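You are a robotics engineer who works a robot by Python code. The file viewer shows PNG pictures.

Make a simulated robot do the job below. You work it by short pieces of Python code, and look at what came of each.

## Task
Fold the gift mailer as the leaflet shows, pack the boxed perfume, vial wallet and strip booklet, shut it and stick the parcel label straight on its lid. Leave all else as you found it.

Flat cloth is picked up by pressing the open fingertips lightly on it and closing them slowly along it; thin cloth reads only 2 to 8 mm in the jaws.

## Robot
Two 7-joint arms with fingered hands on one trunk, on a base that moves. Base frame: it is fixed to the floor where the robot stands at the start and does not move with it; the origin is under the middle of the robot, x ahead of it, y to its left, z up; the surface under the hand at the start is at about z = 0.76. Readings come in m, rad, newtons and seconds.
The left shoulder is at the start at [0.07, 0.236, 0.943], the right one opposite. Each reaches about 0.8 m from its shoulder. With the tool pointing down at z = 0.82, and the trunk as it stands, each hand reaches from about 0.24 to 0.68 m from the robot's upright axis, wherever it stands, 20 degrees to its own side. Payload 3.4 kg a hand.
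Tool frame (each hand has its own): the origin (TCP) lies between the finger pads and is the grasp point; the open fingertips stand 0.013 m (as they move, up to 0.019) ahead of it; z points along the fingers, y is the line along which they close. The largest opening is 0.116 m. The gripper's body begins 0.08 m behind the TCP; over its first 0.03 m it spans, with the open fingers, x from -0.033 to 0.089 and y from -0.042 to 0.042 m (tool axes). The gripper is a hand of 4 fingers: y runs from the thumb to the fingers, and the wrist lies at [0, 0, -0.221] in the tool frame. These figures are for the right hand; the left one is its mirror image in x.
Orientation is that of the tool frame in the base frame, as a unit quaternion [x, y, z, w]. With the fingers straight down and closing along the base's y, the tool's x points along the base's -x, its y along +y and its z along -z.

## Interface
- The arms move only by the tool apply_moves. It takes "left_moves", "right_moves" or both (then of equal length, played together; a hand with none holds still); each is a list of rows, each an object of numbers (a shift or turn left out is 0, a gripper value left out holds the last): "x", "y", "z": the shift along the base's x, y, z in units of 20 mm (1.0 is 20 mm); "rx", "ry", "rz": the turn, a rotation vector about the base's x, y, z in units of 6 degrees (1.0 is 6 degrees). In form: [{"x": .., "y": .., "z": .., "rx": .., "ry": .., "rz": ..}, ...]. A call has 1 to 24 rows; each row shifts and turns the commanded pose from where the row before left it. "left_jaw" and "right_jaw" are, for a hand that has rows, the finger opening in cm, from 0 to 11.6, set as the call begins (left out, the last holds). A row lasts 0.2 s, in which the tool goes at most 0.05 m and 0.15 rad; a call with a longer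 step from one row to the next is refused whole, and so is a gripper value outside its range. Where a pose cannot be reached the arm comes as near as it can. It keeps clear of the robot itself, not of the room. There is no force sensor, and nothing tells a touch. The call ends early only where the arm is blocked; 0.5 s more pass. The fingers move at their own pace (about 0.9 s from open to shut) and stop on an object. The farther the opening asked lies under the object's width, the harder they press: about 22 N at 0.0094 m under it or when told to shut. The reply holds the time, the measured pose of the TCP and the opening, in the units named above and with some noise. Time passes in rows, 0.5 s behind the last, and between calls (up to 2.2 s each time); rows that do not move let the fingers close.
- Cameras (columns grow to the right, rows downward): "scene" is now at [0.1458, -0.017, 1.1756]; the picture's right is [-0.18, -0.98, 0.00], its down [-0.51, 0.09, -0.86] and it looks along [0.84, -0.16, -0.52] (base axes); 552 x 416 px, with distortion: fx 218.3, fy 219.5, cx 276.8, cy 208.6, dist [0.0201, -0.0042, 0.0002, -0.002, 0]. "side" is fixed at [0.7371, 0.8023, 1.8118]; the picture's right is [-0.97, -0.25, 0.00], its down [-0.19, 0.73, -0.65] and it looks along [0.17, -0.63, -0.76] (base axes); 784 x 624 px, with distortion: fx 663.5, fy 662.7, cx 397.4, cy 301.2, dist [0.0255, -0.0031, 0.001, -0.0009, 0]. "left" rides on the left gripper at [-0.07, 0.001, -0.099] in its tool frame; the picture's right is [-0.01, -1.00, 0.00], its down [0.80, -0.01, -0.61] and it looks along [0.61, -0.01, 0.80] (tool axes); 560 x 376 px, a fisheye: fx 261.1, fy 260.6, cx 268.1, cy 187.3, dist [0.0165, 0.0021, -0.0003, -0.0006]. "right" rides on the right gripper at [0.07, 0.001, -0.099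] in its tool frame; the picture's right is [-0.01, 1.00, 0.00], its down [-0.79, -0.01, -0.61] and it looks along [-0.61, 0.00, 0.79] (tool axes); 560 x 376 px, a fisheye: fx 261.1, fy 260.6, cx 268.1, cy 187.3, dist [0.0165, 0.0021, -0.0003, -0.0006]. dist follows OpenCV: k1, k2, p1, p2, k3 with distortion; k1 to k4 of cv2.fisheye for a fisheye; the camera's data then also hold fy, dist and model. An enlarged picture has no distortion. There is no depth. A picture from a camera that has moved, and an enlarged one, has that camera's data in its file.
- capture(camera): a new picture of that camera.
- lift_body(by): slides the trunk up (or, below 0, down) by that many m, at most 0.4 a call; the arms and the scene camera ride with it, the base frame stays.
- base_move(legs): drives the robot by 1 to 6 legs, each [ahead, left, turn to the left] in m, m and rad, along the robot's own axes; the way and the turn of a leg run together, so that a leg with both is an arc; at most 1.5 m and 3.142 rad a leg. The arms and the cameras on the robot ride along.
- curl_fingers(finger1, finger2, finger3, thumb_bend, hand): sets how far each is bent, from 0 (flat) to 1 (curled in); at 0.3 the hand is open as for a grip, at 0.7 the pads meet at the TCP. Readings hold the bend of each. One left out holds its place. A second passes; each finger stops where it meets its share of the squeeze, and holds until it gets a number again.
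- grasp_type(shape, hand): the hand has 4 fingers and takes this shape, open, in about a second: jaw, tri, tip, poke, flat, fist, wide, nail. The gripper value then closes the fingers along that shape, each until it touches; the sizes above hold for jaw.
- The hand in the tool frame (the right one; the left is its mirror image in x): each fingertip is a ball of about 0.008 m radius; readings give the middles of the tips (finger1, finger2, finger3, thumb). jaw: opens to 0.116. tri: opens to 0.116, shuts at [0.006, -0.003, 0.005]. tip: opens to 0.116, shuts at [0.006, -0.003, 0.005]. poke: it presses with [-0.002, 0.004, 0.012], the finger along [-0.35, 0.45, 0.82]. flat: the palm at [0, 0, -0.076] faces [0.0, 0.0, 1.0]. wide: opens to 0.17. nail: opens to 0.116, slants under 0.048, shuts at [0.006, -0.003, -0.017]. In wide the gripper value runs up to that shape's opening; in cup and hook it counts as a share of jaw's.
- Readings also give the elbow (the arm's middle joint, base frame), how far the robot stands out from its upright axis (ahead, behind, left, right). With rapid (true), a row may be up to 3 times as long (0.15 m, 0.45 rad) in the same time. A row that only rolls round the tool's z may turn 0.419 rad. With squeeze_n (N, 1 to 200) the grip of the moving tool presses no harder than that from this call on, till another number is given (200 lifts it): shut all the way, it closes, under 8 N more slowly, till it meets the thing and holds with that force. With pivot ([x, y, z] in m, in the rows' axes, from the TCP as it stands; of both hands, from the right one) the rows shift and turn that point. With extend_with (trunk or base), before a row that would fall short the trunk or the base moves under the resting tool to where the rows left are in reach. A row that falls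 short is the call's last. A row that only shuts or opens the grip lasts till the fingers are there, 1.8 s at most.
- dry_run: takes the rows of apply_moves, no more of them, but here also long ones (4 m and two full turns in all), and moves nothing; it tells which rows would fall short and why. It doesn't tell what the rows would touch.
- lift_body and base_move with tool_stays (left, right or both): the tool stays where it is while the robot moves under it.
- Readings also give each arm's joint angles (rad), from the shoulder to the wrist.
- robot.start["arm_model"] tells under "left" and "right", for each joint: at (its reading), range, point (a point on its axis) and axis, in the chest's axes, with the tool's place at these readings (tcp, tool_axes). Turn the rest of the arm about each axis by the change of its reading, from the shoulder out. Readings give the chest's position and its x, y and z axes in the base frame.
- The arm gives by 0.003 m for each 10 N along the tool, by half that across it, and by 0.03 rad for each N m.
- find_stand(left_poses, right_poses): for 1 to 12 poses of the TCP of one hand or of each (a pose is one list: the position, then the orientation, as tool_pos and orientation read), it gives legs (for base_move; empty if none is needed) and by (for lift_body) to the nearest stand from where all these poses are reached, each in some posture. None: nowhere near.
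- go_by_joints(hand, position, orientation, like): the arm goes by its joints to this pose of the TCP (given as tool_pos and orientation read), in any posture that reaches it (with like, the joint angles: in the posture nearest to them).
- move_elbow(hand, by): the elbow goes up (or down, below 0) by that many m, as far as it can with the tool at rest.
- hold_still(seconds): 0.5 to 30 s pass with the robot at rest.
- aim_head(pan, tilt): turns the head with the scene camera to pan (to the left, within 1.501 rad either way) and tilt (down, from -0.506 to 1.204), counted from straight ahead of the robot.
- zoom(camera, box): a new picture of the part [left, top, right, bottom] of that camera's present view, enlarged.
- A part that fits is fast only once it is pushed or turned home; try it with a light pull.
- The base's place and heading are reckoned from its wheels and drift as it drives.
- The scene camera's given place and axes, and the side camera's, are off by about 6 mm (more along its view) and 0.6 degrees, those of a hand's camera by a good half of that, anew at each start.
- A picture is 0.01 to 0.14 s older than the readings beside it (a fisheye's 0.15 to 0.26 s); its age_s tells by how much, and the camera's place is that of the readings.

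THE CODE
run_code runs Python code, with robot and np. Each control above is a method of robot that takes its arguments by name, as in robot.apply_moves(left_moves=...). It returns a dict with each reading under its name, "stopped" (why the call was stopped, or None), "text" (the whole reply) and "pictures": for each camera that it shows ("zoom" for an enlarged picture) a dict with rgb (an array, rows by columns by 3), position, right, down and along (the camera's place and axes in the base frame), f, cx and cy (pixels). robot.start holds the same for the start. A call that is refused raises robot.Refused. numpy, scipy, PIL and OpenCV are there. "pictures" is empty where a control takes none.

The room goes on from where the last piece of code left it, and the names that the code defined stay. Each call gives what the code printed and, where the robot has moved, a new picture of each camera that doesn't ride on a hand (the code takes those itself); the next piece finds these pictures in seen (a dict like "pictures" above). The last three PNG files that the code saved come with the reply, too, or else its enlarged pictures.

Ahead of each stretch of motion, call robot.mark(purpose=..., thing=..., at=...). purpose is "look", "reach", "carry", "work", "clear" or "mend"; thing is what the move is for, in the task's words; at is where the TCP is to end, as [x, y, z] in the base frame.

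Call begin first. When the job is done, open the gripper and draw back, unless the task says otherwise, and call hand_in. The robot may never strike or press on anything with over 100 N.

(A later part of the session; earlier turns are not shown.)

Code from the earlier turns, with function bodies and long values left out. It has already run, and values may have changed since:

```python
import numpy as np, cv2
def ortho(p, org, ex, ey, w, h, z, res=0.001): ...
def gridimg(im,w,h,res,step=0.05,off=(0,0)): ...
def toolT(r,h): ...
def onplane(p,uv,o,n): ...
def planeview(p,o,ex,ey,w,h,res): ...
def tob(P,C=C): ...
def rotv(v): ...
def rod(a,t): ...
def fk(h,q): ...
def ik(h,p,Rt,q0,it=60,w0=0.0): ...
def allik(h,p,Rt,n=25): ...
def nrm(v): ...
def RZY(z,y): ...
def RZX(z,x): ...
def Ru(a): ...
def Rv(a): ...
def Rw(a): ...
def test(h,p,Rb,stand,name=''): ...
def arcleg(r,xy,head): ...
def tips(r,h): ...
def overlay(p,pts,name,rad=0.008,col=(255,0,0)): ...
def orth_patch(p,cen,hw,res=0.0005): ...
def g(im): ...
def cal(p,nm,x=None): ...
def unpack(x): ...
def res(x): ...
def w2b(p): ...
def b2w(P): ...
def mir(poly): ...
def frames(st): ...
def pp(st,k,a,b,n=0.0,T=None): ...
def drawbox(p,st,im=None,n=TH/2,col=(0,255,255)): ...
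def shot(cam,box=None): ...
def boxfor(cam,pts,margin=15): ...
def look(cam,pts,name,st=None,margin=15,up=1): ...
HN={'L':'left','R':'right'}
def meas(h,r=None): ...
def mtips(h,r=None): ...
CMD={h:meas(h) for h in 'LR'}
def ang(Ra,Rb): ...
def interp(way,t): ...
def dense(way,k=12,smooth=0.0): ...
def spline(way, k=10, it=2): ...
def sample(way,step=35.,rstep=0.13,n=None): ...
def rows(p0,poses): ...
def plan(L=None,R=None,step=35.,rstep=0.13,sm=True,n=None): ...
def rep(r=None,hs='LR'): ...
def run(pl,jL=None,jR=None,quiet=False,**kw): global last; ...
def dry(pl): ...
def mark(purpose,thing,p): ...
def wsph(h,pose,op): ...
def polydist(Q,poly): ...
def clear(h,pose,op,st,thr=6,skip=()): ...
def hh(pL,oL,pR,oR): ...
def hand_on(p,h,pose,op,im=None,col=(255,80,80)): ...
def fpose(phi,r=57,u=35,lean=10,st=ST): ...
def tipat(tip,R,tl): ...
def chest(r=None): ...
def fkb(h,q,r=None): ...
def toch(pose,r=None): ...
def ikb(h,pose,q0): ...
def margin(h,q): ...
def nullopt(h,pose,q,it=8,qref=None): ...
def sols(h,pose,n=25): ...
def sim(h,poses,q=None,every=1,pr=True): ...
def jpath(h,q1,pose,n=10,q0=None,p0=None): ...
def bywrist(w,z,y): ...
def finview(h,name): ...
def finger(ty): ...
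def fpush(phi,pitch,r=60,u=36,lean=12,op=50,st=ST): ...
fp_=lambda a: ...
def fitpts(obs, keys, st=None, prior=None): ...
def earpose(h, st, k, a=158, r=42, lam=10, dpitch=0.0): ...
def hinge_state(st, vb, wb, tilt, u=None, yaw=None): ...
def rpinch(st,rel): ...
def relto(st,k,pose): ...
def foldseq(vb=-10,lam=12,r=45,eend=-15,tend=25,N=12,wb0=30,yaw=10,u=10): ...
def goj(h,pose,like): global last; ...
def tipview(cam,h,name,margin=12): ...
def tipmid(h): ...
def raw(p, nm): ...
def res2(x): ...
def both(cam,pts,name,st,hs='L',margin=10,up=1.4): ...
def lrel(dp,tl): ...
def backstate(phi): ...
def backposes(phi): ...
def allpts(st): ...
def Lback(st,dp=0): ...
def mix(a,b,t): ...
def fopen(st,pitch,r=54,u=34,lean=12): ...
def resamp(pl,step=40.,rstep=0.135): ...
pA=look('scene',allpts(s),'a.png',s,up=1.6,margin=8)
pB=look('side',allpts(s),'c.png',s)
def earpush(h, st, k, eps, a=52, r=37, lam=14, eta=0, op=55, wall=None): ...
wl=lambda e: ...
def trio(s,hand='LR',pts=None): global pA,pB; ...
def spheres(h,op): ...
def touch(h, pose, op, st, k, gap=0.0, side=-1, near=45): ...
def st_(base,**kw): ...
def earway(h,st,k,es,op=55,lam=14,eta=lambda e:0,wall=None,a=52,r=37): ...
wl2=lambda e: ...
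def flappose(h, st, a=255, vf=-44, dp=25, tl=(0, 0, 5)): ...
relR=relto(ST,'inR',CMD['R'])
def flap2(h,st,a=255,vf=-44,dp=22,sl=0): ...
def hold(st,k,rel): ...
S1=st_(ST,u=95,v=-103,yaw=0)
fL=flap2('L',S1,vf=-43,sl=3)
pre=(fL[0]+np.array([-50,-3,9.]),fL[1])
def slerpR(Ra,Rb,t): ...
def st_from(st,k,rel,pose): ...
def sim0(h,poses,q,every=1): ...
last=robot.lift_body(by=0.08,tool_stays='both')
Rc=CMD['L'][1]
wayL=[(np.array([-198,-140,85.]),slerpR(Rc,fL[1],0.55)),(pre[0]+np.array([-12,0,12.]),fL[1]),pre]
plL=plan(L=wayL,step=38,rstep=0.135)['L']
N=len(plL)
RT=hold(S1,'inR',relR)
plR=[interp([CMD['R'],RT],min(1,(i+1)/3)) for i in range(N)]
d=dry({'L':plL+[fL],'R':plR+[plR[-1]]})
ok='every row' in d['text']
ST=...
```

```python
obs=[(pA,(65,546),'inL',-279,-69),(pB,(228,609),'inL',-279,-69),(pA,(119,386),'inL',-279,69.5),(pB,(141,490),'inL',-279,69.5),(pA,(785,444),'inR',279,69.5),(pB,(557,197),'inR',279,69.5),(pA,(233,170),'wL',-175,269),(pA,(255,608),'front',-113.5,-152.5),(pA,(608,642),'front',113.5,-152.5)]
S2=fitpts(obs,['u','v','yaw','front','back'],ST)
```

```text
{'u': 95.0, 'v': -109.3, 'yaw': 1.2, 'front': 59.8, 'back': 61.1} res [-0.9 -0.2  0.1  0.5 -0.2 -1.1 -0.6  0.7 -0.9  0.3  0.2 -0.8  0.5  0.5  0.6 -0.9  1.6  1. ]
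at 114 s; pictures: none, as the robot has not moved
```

```python
ST=st_(S2,back=59)
fL=flap2('L',ST,vf=-42,sl=1.5); print(fL[0],clear('L',fL,50,ST,thr=12))
run(plan(L=[fL],step=27,sm=False),quiet=True)
run({'L':[CMD['L']]},jL=0)
print(mtips('L').round(1))
relL=relto(ST,'inL',CMD['L']); relR=relto(ST,'inR',CMD['R'])
def flapset(st,phi,sig): return st_(st,outL=phi,outR=phi,spL=sig/2,spR=sig/2,inL=sig/2,inR=sig/2)
def flaphold(h,st,rel,ddp):
    sg=1 if h=='R' else -1; Ri,t=frames(st)['in'+h]
    tip=Ri@(rel[0]+rel[1]@np.array([0,0,5.]))+t
    return tipat(tip,Ri@Rv(-sg*ddp)@rel[1],(0,0,5))
Ss=[];PL=[];PR=[]
for t in np.linspace(0,1,25)[1:]:
    b=np.clip((t-0.2)/0.7,0,1); b=b*b*(3-2*b)
    s=flapset(st_(ST,v=ST['v']+(-25-ST['v'])*b,yaw=ST['yaw']*(1-b)),100*t,14*t)
    ddp=-44*t
    Ss.append(s); PL.append(flaphold('L',s,relL,ddp)); PR.append(flaphold('R',s,relR,ddp))
for i in range(2,24,3): print(i,PL[i][0].round(),PR[i][0].round(),PR[i][1][:,2].round(2),clear('L',PL[i],2,Ss[i],thr=8,skip=('inL',)),clear('R',PR[i],2,Ss[i],thr=8,skip=('inR',)),hh(PL[i],2,PR[i],2))
pl=resamp({'L':PL,'R':PR},step=20,rstep=0.11); print(len(pl['L']))
d=dry(pl); print(d['text'][:300])
sim('L',pl['L'],every=4); sim('R',pl['R'],every=4)
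trio(ST,'L')
```

```text
[-163.6702 -156.7118    5.873 ] {}
L pos [-164.  -155.5    7.6] err [-0.3  1.2  1.7] rot [ 0.3 -0.3  0.4] w 0.0017 q [-0.28  0.94 -0.21  1.47  2.22 -1.3  -2.02] el [-359. -425.  248.]
[[-157.5 -174.3   11.9]
 [-158.6 -136.2   13.7]
 [-163.7 -135.5    0.8]
 [-162.8 -173.7    0.9]]
2 [-160. -157.   38.] [ 351. -147.   38.] [-0.86  0.   -0.51] {} {} (475.1, 'nail', 'nail')
5 [-148. -155.   69.] [ 339. -146.   68.] [-0.77  0.   -0.64] {} {} (452.9, 'nail', 'nail')
8 [-131. -142.   96.] [ 322. -135.   95.] [-0.67  0.01 -0.75] {} {} (417.0, 'tip', 'tip')
11 [-107. -121.  118.] [ 298. -117.  117.] [-0.54  0.01 -0.84] {} {} (356.8, 'fing', 'fing')
14 [-80. -97. 134.] [270. -96. 134.] [-0.41  0.02 -0.91] {} {} (287.0, 'fing', 'fing')
17 [-49. -77. 144.] [239. -78. 143.] [-0.27  0.02 -0.96] {} {} (212.2, 'fing', 'fing')
20 [-17. -67. 146.] [207. -68. 145.] [-0.12  0.02 -0.99] {} {} (136.0, 'fing', 'fing')
23 [ 15. -67. 141.] [175. -68. 140.] [ 0.03  0.02 -1.  ] {} {} (34.5, 'wrist', 'wrist')
15
dry 15 every row is in reach
left fingertips at the last pose, as now bent (base frame): [[0.844, 0.246, 0.891], [0.872, 0.221, 0.892], [0.881, 0.232, 0.893], [0.852, 0.256, 0.893]]
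right fingertips at the last pose, as now bent (base frame): [[0.751, 0.13, 0.891], [0.781, 0.107, 0.891], [0.772, 0.097, 0.892], [0.742, 0.12, 0.892]]
every row is in reach
left fingertips at the last pose, as now bent (base frame): [[0.844, 0.246, 0.891], [0.872, 0.221, 0.892], [0.881, 0.232, 0.893], [0.852, 0.256, 0.893]]
right fingertips at the last pose, as now bent (base frame): [[0.751, 0.13, 0.891], [0.781, 0.107, 0.891], [0.772, 0.097, 0.8
0 [-0.36  1.03 -0.15  1.62  2.17 -1.22 -1.91] m 0.69 el [-373. -433.  272.] 
4 [-0.53  1.36  0.06  2.1   1.93 -0.95 -1.36] m 0.41 el [-408. -412.  356.] 
8 [ 0.33  1.1  -0.5   2.19  1.44 -1.37 -0.77] m 0.33 el [-378. -342.  297.] 
12 [ 0.87  0.72 -0.97  2.04  1.19 -1.73 -0.45] m 0.28 el [-303. -230.  288.] 
14 [ 1.07  0.53 -1.22  1.92  1.16 -1.81 -0.3 ] m 0.20 el [-255. -185.  308.] 
0 [ 0.45  1.32 -1.23  1.56  2.66 -1.04 -2.19] m 0.20 el [ 590. -363.  337.] 
4 [ 0.6   1.51 -1.13  2.05  2.11 -0.85 -1.48] m 0.47 el [ 603. -379.  390.] 
8 [ 0.82  1.25 -1.06  2.16  1.58 -1.17 -0.79] m 0.35 el [ 584. -324.  353.] 
12 [ 1.1   0.8  -1.23  2.03  1.32 -1.57 -0.4 ] m 0.44 el [ 509. -220.  332.] 
14 [ 1.25  0.56 -1.4   1.91  1.28 -1.68 -0.25] m 0.32 el [ 453. -177.  344.]
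at 117 s; pictures: scene, side, a.png, c.png, b.png
```

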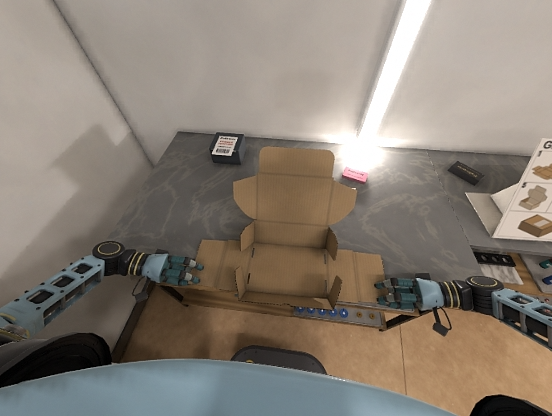

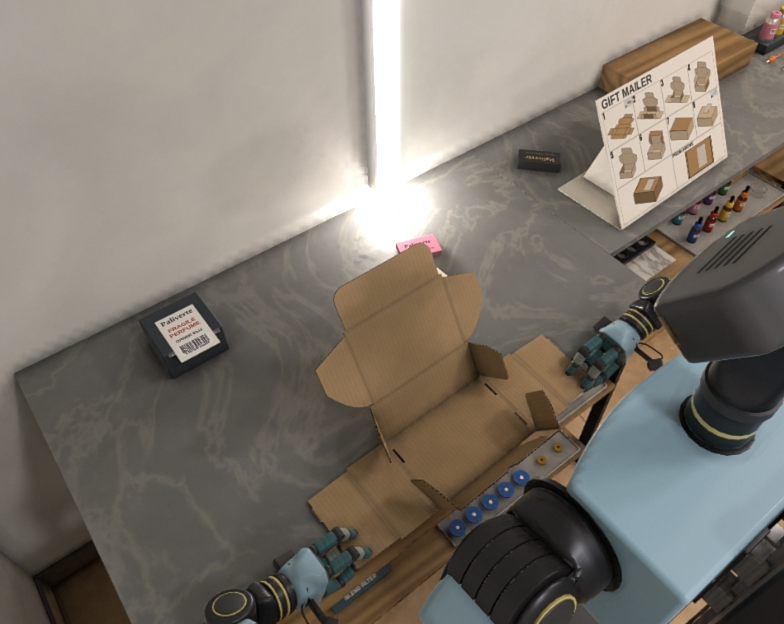

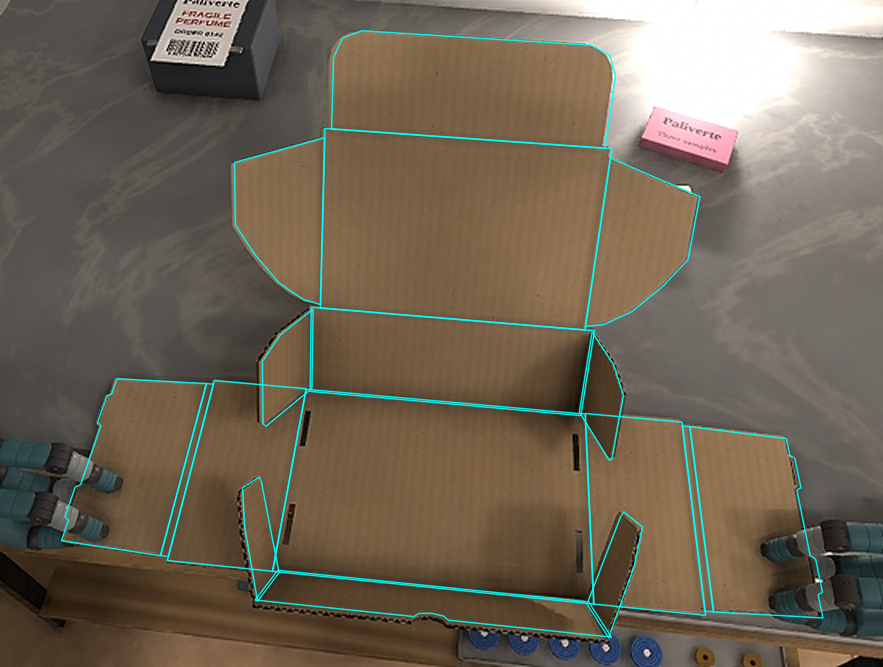

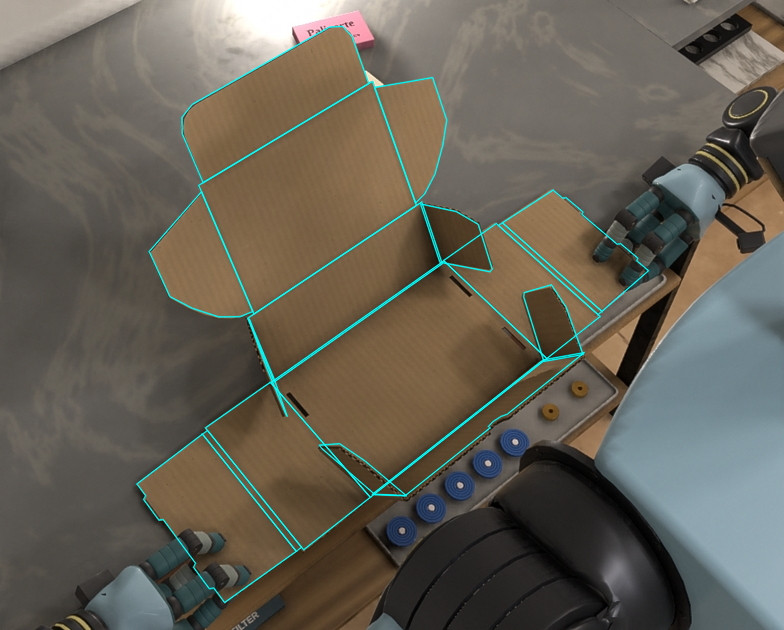

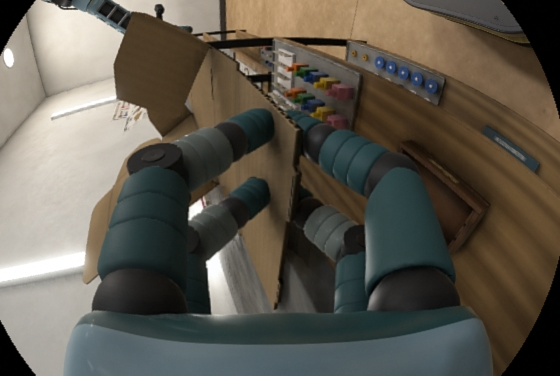

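```python
mark('work','gift mailer side walls',pl['R'][-1][0])
k=10
run({h:pl[h][:k] for h in 'LR'})
j=int(np.argmin([np.linalg.norm(p[0]-CMD['R'][0]) for p in PR])); Sx=Ss[j]; print(Sx)
trio(Sx,'LR')
```

```text
L pos [-71.9 -90.8 138.1] err [0.1 0.9 0.8] rot [ 0.  -0.2  0.2] w 0.0026 q [-0.8   2.28  0.41  2.18  2.07 -0.57 -0.82] el [-338. -256.  528.]
R pos [261.4 -88.5 136.8] err [-1.   2.2  0.3] rot [ 0.3 -0.4  0.4] w 0.0023 q [ 0.92  1.16 -1.12  2.16  1.5  -1.27 -0.67] el [ 570. -297.  347.]
{'front': 59.82749092123311, 'back': 59, 'lid': -1.7792096954071515, 'tuck': 0.0, 'feR': 72, 'beR': 77.58802994280792, 'outR': np.float64(66.66666666666666), 'spR': np.float64(4.666666666666666), 'inR': np.float64(4.666666666666666), 'wR': 0.0, 'feL': 72.66160760645225, 'beL': 68, 'outL': np.float64(66.66666666666666), 'spL': np.float64(4.666666666666666), 'inL': np.float64(4.666666666666666), 'wL': 0.0, 'u': 95.04434664545042, 'v': np.float64(-46.847031839598614), 'w': 2.5, 'yaw': np.float64(0.3050939252998996), 'pitch': 0, 'roll': 0}
at 121 s; pictures: scene, side, a.png, c.png, b.png
```

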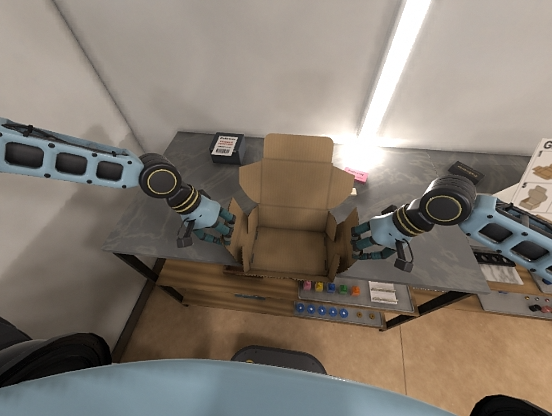

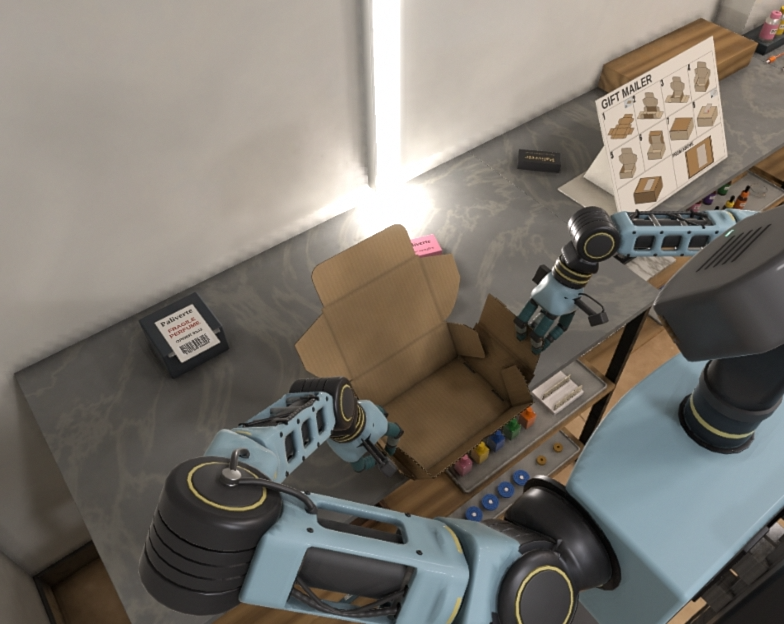

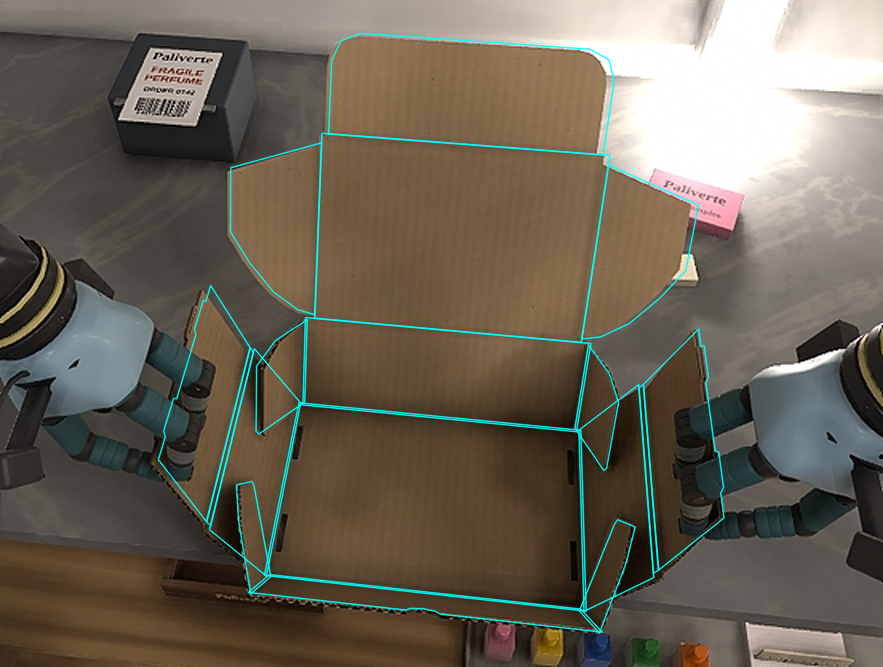

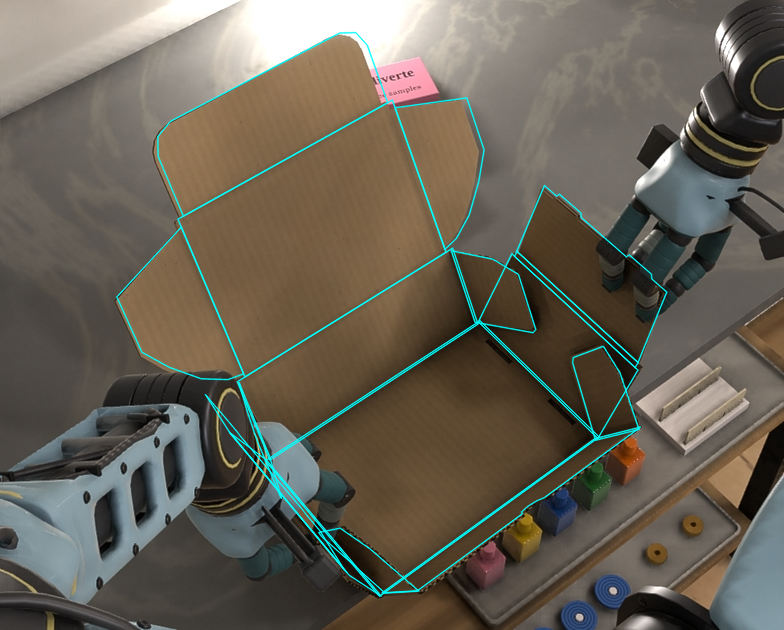

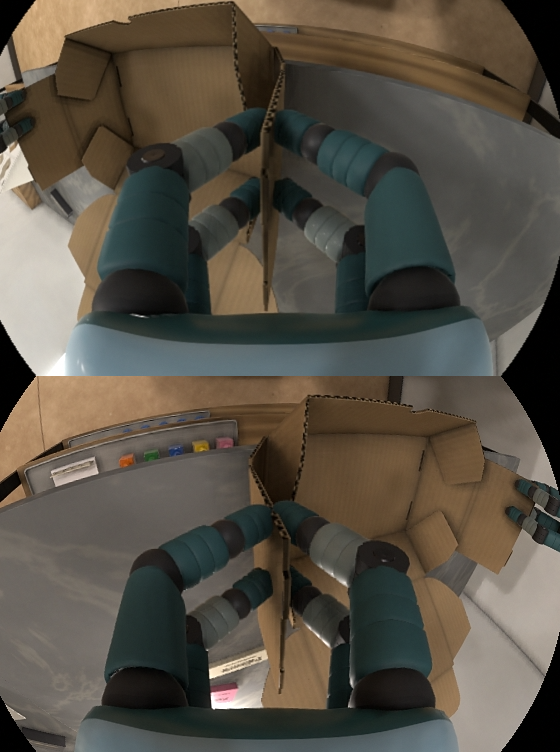

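```python
rest={h:pl[h][k:] for h in 'LR'}
d=dry(rest); ok='every row' in d['text']; print(ok)
if ok:
    run(rest); Sx=Ss[-1]; trio(Sx,'LR')
```

```text
dry 5 left hand would fall short: row 5 (row 5: joint 1, 2 at its end (1 is at the shoulder); short by 0.021 m and 0.087 rad; another posture of the arm reaches the last pose; with extend_with the robot looks for a place from which the rows are in reach)
left fingertips at the last pose, as now bent (base frame): [[0.843, 0.245, 0.891], [0.873, 0.222, 0.892], [0.88, 0.231, 0.894], [0.85, 0.255, 0.894]]
right fingertips at the last pose, as now bent (base frame): [[0.751, 0.131, 0.89], [0.782, 0.108, 0.89], [0.774, 0.098, 0.894], [0.745, 0.121, 0.893]]
False
at 121 s; pictures: scene, side
```

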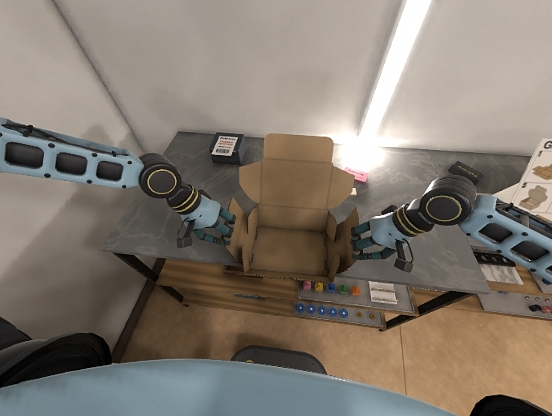

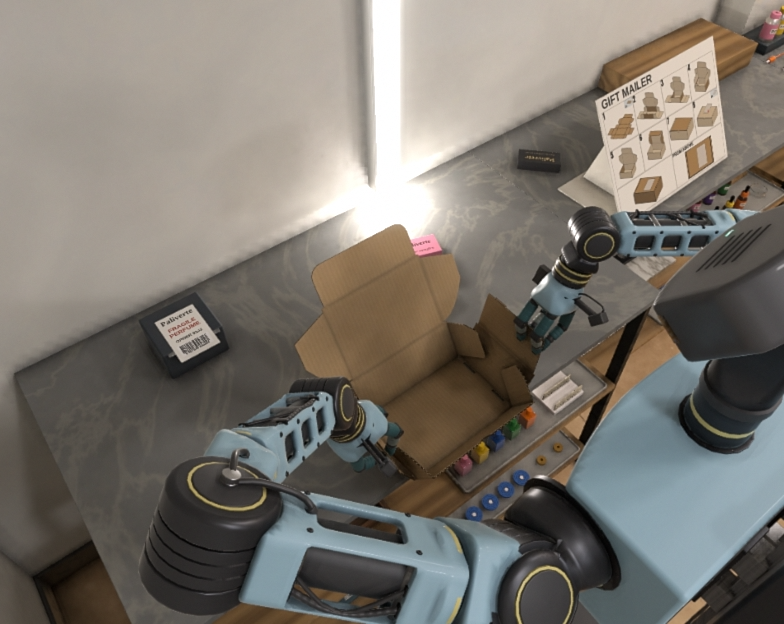

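```python
S0=Ss[j]
for uf,vf in ((72,-28),(62,-28),(55,-30)):
    Ss2=[];PL=[];PR=[]
    for t in np.linspace(0,1,9)[1:]:
        tt=(j+1)/24*(1-t)+t
        s=flapset(st_(ST,u=S0['u']+(uf-S0['u'])*t,v=S0['v']+(vf-S0['v'])*t,yaw=S0['yaw']*(1-t)),100*tt,14*tt)
        Ss2.append(s); PL.append(flaphold('L',s,relL,-44*tt)); PR.append(flaphold('R',s,relR,-44*tt))
    rest=resamp({'L':PL,'R':PR},step=22,rstep=0.11)
    d=dry(rest); ok='every row' in d['text']
    if ok: break
print(uf,vf,ok)
if ok:
    run(rest); Sx=Ss2[-1]; trio(Sx,'LR')
```

```text
dry 6 left hand would fall short: row 6 (row 6: joint 1, 2 at its end (1 is at the shoulder); short by 0.008 m and 0.052 rad; another posture of the arm reaches the last pose; with extend_with the robot looks for a place from which the rows are in reach)
left fingertips at the last pose, as now bent (base frame): [[0.855, 0.265, 0.891], [0.885, 0.242, 0.892], [0.892, 0.251, 0.893], [0.862, 0.275, 0.893]]
right fingertips at the last pose, as now bent (base frame): [[0.763, 0.151, 0.89], [0.794, 0.128, 0.89], [0.786, 0.118, 0.894], [0.757, 0.141, 0.893]]
dry 6 left hand would fall short: row 6 (row 6: joint 1, 2 at its end (1 is at the shoulder); short by 0.004 m and 0.017 rad; another posture of the arm reaches the last pose; with extend_with the robot looks for a place from which the rows are in reach)
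left fingertips at the last pose, as now bent (base frame): [[0.861, 0.273, 0.891], [0.891, 0.25, 0.892], [0.898, 0.259, 0.893], [0.868, 0.283, 0.893]]
right fingertips at the last pose, as now bent (base frame): [[0.77, 0.159, 0.89], [0.8, 0.136, 0.89], [0.792, 0.126, 0.894], [0.763, 0.149, 0.893]]
dry 6 every row is in reach
left fingertips at the last pose, as now bent (base frame): [[0.864, 0.28, 0.891], [0.894, 0.256, 0.892], [0.901, 0.266, 0.893], [0.871, 0.289, 0.893]]
right fingertips at the last pose, as now bent (base frame): [[0.772, 0.166, 0.89], [0.803, 0.143, 0.89], [0.795, 0.133, 0.894], [0.766, 0.156, 0.893]]
55 -30 True
L pos [-23.2 -73.  144.5] err [ 1.6 -0.9  3.5] rot [0.1 0.1 0.3] w 0.0024 q [-1.15  2.56  0.96  2.04  1.7  -1.12 -0.24] el [-270. -177.  499.]
R pos [138.2 -72.4 139.7] err [ 3.   0.6 -0.5] rot [-0.  -1.1  0.3] w 0.0028 q [ 1.19  0.41 -1.35  1.85  1.22 -1.77 -0.2 ] el [ 417. -165.  325.]
at 123 s; pictures: scene, side, a.png, c.png, b.png
```

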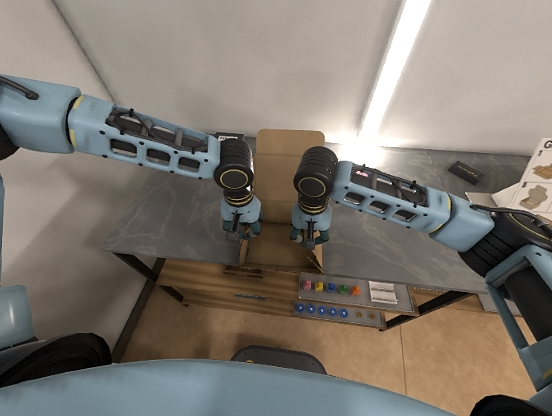

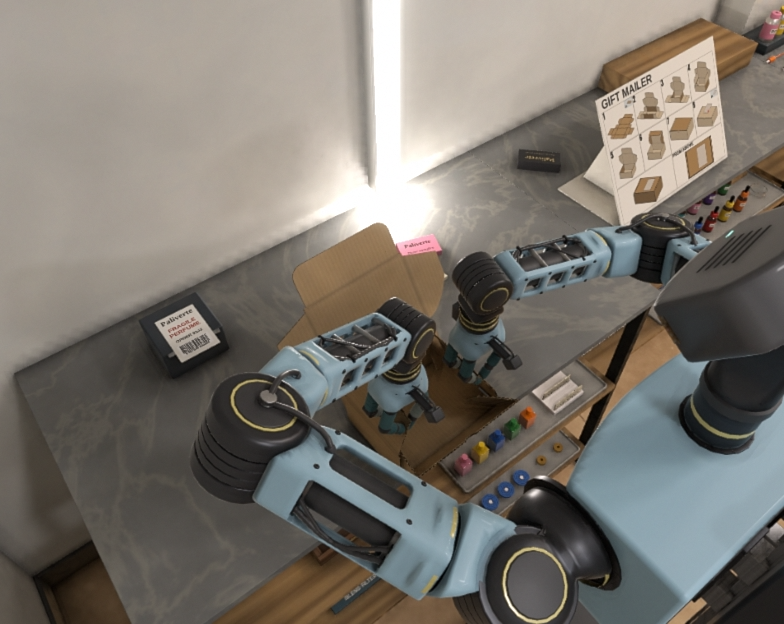

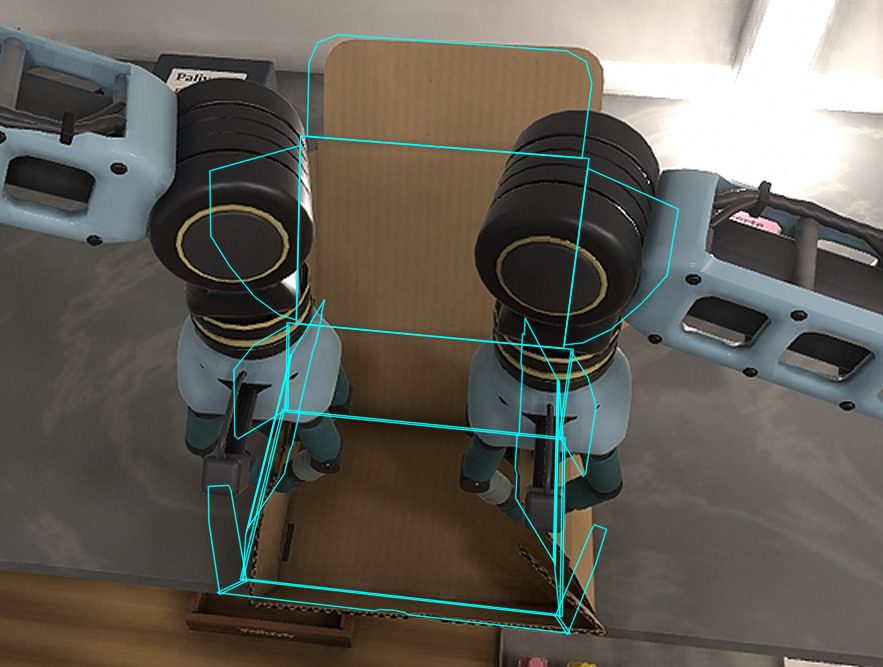

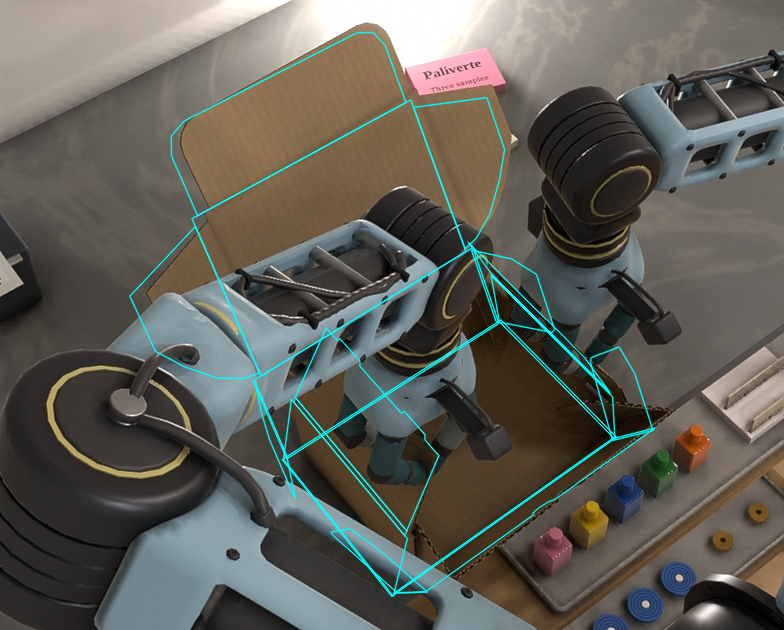

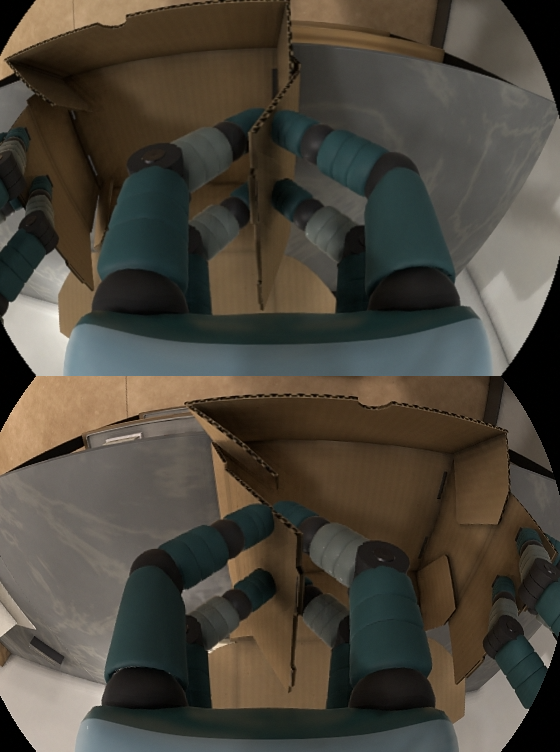

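```python
obs=[(pA,(250,604),'front',-113.5,-152.5),(pA,(605,634),'front',113.5,-152.5),(pB,(503,87),'wR',175,269),(pB,(147,292),'wL',-175,269),(pA,(286,560),'base',-110.5,-54,1.5),(pA,(290,522),'base',-110.5,-23,1.5),(pB,(668,410),'front',113.5,-152.5),(pB,(453,578),'front',-113.5,-152.5)]
S3=fitpts(obs,['u','v','yaw','front','back'],Sx)
```

```text
{'u': 74.4, 'v': -28.9, 'yaw': 1.6, 'front': 59.7, 'back': 61.6} res [ 0.1 -1.4  0.4 -0.6 -2.7  0.   4.   0.1 -2.8 -1.  -0.6 -0.7  3.2  0.7 -0.2 -0.2]
at 123 s; pictures: none, as the robot has not moved
```

```python
def tf(st,p): 
    Rb,t=frames(st)['base']; return Rb@(np.array(p,float)-[0,0,4])+t
def tR(st): return frames(st)['base'][0]
S4=st_(S3,u=73,back=60,front=60,outR=65,spR=3,inR=3,outL=55,spL=5,inL=5,feR=80,beR=83,feL=76,beL=74)
RdR=RZY([0,0,-1],[-1,0,0]); RdL=RZY([0,0,-1],[1,0,0])
print(CMD['R'][1].round(2),RdR,CMD['L'][1].round(2),RdL)
def earpinchR(st,al=41,up=52,dp=0):
    Re,t=frames(st)['feR']; Rf,_=frames(st)['front']
    tip=Re@np.array([113.5+al,-75.5-up,0])+t
    R=tR(st)@Ru(90-st['front']+dp)@Rw((st['feR']-90))@RdR
    return tipat(tip,R,(0,0,5))
def earpinchL(st,al=56.5,up=45,pitch=8,tilt=0):
    Re,t=frames(st)['beL']; tip=Re@np.array([-113.5-al,75.5+up,0])+t
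    return tipat(tip,tR(st)@Ru(pitch)@Rv(tilt)@RdL,(19,0,5))
eR=earpinchR(S4); eL=earpinchL(S4)
print(eR[0].round(),eR[1][:,2].round(2),clear('R',eR,30,S4,thr=12)); print(eL[0].round(),clear('L',eL,30,S4,thr=12))
preL=(eL[0]+np.array([0,-6,50.]),eL[1])
so=sols('L',preL)
pL1=(tf(S4,[-165,-44,168]),Rv(-12)@CMD['L'][1])
Q=sim0('L',[interp([CMD['L'],pL1],t) for t in (0.3,0.6,1)],last['left_joint angles'])
for q1 in so:
    if q1[0]>0 and q1[5]<0 and q1[0]<2:
        print(q1.round(2))
        for ps in jpath('L',q1,preL,10,Q[-1],pL1): print('   ',ps[0].round(),ps[1][:,2].round(2),clear('L',ps,60,S4,thr=15))
```

```text
[[-0.01 -1.    0.03]
 [-1.    0.01  0.02]
 [-0.02 -0.03 -1.  ]] [[-0. -1.  0.]
 [-1.  0.  0.]
 [-0.  0. -1.]] [[-0.01  1.   -0.04]
 [ 1.    0.01  0.02]
 [ 0.02 -0.03 -1.  ]] [[-0.  1.  0.]
 [ 1.  0.  0.]
 [ 0.  0. -1.]]
[196. -94.  74.] [-0.01  0.5  -0.87] {'outR': (-4.7, 'tip'), 'spR': (-6.3, 'tip'), 'inR': (-8.9, 'fing')}
[-57.  -1.  72.] {'beL': (11.6, 'tip'), 'outL': (-2.5, 'tip'), 'spL': (-1.9, 'tip'), 'inL': (-6.5, 'fing')}
   [ 1.54  0.78 -1.77  1.89  1.35 -1.31 -0.39] m 0.63 el [-311. -192.  405.]
   [ 1.72  0.74 -1.98  1.89 -1.7   1.19  2.78] m 0.23 el [-304. -187.  438.]
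   [-1.15  2.54  0.83  1.89  1.64 -0.96 -0.36] m 0.00 el [-275. -181.  497.]
   [-1.13  2.56  0.81  1.89 -1.49  0.94  2.78] m 0.01 el [-273. -181.  501.]
0 [-1.13  2.43  0.93  2.08  1.7  -1.09 -0.33] el [-301. -199.  497.] 
1 [-1.1   2.29  0.92  2.12  1.71 -1.08 -0.42] el [-329. -222.  492.] 
2 [-1.06  2.12  0.9   2.15  1.75 -1.08 -0.56] el [-361. -256.  480.] 
[ 1.54  0.78 -1.77  1.89  1.35 -1.31 -0.39]
    [-172.  -58.  176.] [ 0.1   0.1  -0.99] {}
    [-231.  -57.  176.] [ 0.08  0.14 -0.99] {}
    [-261.  -63.  165.] [ 0.11  0.15 -0.98] {}
    [-260.  -65.  146.] [ 0.18  0.16 -0.97] {}
    [-232.  -61.  126.] [ 0.26  0.14 -0.96] {}
    [-186.  -52.  112.] [ 0.32  0.11 -0.94] {'inL': (12.0, 'fing')}
    [-133.  -42.  107.] [ 0.34  0.08 -0.94] {'inL': (-6.7, 'tip')}
    [-87. -34. 109.] [ 0.29  0.05 -0.95] {'inL': (-1.8, 'fing')}
    [-59. -24. 113.] [ 0.18  0.07 -0.98] {'inL': (-6.2, 'fing')}
    [-57.  -7. 122.] [-0.    0.14 -0.99] {'inL': (7.0, 'tip')}
at 123 s; pictures: none, as the robot has not moved
```

```python
def family(h,pose,q,n=14,ds=0.12):
    out=[q]
    for sg in (1,-1):
        qq=q.copy(); nprev=None
        for i in range(n):
            P_,R_,pts,axs=fk(HN[h],qq); J=np.vstack([np.cross(axs,P_-pts).T,0.2*axs.T]); nn=np.linalg.svd(J)[2][-1]
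            nn=nn*(np.sign(nn@nprev) if nprev is not None else sg*np.sign(nn[0])); nprev=nn
            qq,e=ikb(h,pose,qq+ds*nn)
            if e>1e-3 or margin(h,qq)<0.02: break
            out=out+[qq] if sg>0 else [qq]+out
    return out
preL=(eL[0]+np.array([3,-14,112.]),eL[1])
q1,e=ikb('L',preL,np.array([1.54,0.78,-1.77,1.89,1.35,-1.31,-0.39]))
pL1=(tf(S4,[-165,-44,175]),Rv(-12)@CMD['L'][1])
Q=sim0('L',[interp([CMD['L'],pL1],t) for t in (0.3,0.6,1)],last['left_joint angles'],every=9)
for q in family('L',preL,q1)[::2]:
    tr=jpath('L',q,preL,20,Q[-1],pL1); A=np.array([p[0] for p in tr])
    cl=min([min([v[0] for v in clear('L',ps,60,S4,thr=60).values()]+[60]) for ps in tr])
    print(q.round(2),'el',fkb('L',q)[2][3].round(),'min',A.min(0).round(),'max',A.max(0).round(),'cl',cl)
```

```text
0 [-1.12  2.43  0.94  2.08  1.71 -1.1  -0.33] el [-301. -199.  498.] 
2 [-1.05  2.11  0.91  2.15  1.76 -1.1  -0.56] el [-362. -258.  482.] 
[ 0.87  0.6  -0.8   1.95  0.98 -1.97 -0.57] el [-276. -212.  278.] min [-292.  -79.  130.] max [-54. -15. 191.] cl -8.0
[ 0.98  0.67 -0.93  1.95  1.08 -1.87 -0.52] el [-291. -207.  303.] min [-284.  -76.  136.] max [-54. -15. 191.] cl -8.0
[ 1.1   0.73 -1.08  1.95  1.17 -1.78 -0.47] el [-303. -204.  329.] min [-277.  -73.  141.] max [-54. -15. 192.] cl -6.1
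[ 1.23  0.77 -1.23  1.95  1.25 -1.69 -0.44] el [-311. -201.  355.] min [-270.  -71.  145.] max [-54. -15. 192.] cl -2.5
[ 1.37  0.8  -1.38  1.95  1.33 -1.61 -0.41] el [-316. -199.  380.] min [-264.  -68.  149.] max [-54. -15. 192.] cl -3.6
[ 1.51  0.81 -1.54  1.95  1.4  -1.52 -0.39] el [-318. -197.  405.] min [-258.  -66.  152.] max [-54. -15. 192.] cl -6.9
[ 1.65  0.81 -1.7   1.95  1.46 -1.43 -0.38] el [-317. -196.  430.] min [-252.  -66.  156.] max [-52. -15. 193.] cl -6.7
[ 1.79  0.79 -1.86  1.95  1.53 -1.34 -0.37] el [-313. -196.  455.] min [-245.  -66.  159.] max [-43. -15. 192.] cl -8.0
[ 1.92  0.75 -2.01  1.95  1.61 -1.25 -0.37] el [-306. -197.  481.] min [-239.  -66.  162.] max [-28. -15. 192.] cl -5.6
[ 2.05  0.69 -2.16  1.95  1.69 -1.15 -0.38] el [-296. -199.  507.] min [-231.  -66.  166.] max [ -7. -15. 191.] cl -2.4
[ 2.16  0.62 -2.3   1.95  1.78 -1.04 -0.4 ] el [-282. -201.  533.] min [-222.  -66.  170.] max [ 18. -15. 191.] cl -3.9
[ 2.27  0.54 -2.42  1.95  1.88 -0.93 -0.43] el [-263. -205.  557.] min [-214.  -70.  169.] max [ 48. -15. 190.] cl -2.3
[ 2.35  0.44 -2.53  1.95  2.   -0.83 -0.49] el [-241. -209.  579.] min [-205.  -88.  165.] max [ 77. -15. 199.] cl 3.1
at 123 s; pictures: none, as the robot has not moved
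```

```python
pL1=(tf(S4,[-172,-44,218]),Rv(-10)@CMD['L'][1])
wayL=[(tf(S4,[-140,-44,146]),Rv(-10)@CMD['L'][1]),(tf(S4,[-172,-44,160]),Rv(-14)@CMD['L'][1]),pL1]
Rr=CMD['R'][1]
wayR=[(tf(S4,[120,-44,143]),Rv(6)@Rr),(tf(S4,[156,-48,140]),Ru(8)@Rv(8)@Rr),(tf(S4,[152,-104,136]),Ru(24)@Rv(3)@Rr)]
pl=plan(L=wayL,R=wayR,step=26,rstep=0.11)
for a,b in zip(pl['L'],pl['R']): print(a[0].round(),b[0].round(),clear('L',a,60,S4,thr=8),clear('R',b,88,S4,thr=8))
d=dry(pl); ok='every row' in d['text']
if ok:
    mark('clear','gift mailer side walls',pl['R'][-1][0])
    run(pl,jL=6.0,jR=8.8); trio(S4,'LR')
```

```text
[-43. -74. 143.] [158. -72. 141.] {} {}
[-61. -76. 146.] [181. -70. 142.] {} {'inR': (2.1, 'nail')}
[-79. -77. 152.] [205. -70. 142.] {'inL': (-3.1, 'tip')} {'inR': (-4.5, 'fing')}
[-93. -78. 163.] [224. -76. 140.] {'inL': (-1.9, 'tip')} {}
[-97. -78. 181.] [229. -91. 139.] {} {}
[-98. -78. 199.] [ 229. -110.  137.] {} {}
[-98. -78. 218.] [ 228. -129.  136.] {} {}
dry 7 right hand would fall short: row 7 (row 7: joint 4 at its end (1 is at the shoulder); short by 0.007 m and 0.035 rad; the last pose is in reach with the trunk moved by 0.05 m; with extend_with the robot looks for a place from which the rows are in reach)
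left fingertips at the last pose, as now bent (base frame): [[0.904, 0.34, 0.969], [0.934, 0.317, 0.97], [0.942, 0.326, 0.97], [0.913, 0.349, 0.97]]
right fingertips at the last pose, as now bent (base frame): [[0.674, 0.126, 0.879], [0.702, 0.105, 0.895], [0.694, 0.096, 0.898], [0.666, 0.117, 0.882]]
at 123 s; pictures: scene, side
```

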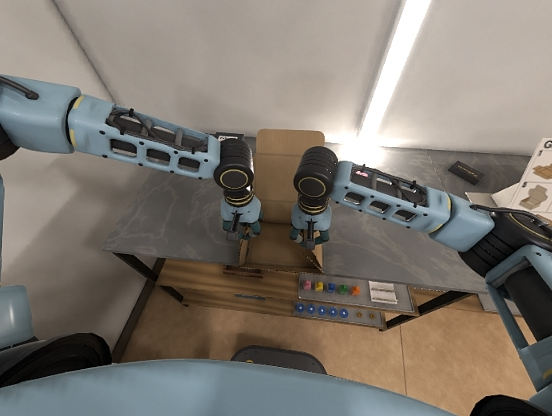

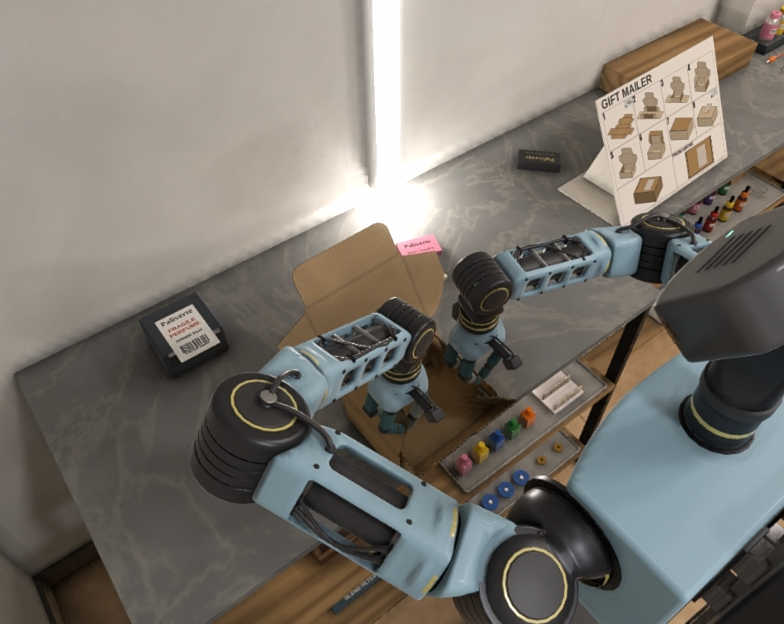

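```python
wayR=[(tf(S4,[120,-44,143]),Rv(6)@Rr),(tf(S4,[156,-48,138]),Ru(3)@Rv(8)@Rr),(tf(S4,[152,-104,124]),Ru(8)@Rv(3)@Rr)]
pl=plan(L=wayL,R=wayR,step=26,rstep=0.11)
for a,b in zip(pl['L'],pl['R']): print(a[0].round(),b[0].round(),clear('L',a,60,S4,thr=8),clear('R',b,88,S4,thr=8))
d=dry(pl); ok='every row' in d['text']
if ok:
    mark('clear','gift mailer side walls',pl['R'][-1][0])
    run(pl,jL=6.0,jR=8.8); trio(S4,'LR')
```

```text
[-46. -75. 144.] [159. -72. 141.] {} {}
[-67. -77. 148.] [184. -70. 142.] {'inL': (5.7, 'tip')} {'inR': (-0.0, 'nail')}
[-87. -77. 156.] [208. -71. 141.] {'inL': (-8.0, 'tip')} {'inR': (-1.2, 'fing')}
[-96. -78. 175.] [227. -82. 136.] {} {}
[-98. -78. 196.] [ 229. -105.  130.] {} {}
[-98. -78. 218.] [ 228. -129.  124.] {} {}
dry 6 every row is in reach
left fingertips at the last pose, as now bent (base frame): [[0.904, 0.34, 0.969], [0.934, 0.317, 0.97], [0.942, 0.326, 0.97], [0.913, 0.349, 0.97]]
right fingertips at the last pose, as now bent (base frame): [[0.672, 0.127, 0.872], [0.702, 0.105, 0.877], [0.694, 0.096, 0.88], [0.664, 0.118, 0.874]]
L pos [-97.7 -78.7 216.4] err [-0.1 -1.  -1.6] rot [ 0.  -0.  -0.1] w 0.0596 q [-0.77  2.18  0.75  2.17  1.93 -1.12 -0.61] el [-350. -271.  527.]
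R pos [ 227.7 -128.2  123.6] err [-0.2  0.4 -0.4] rot [-0.3 -0.3  0.1] w 0.0872 q [ 1.03  0.89 -1.33  2.36  1.05 -1.64 -0.17] el [ 527. -236.  324.]
at 125 s; pictures: scene, side, a.png, c.png, b.png
```

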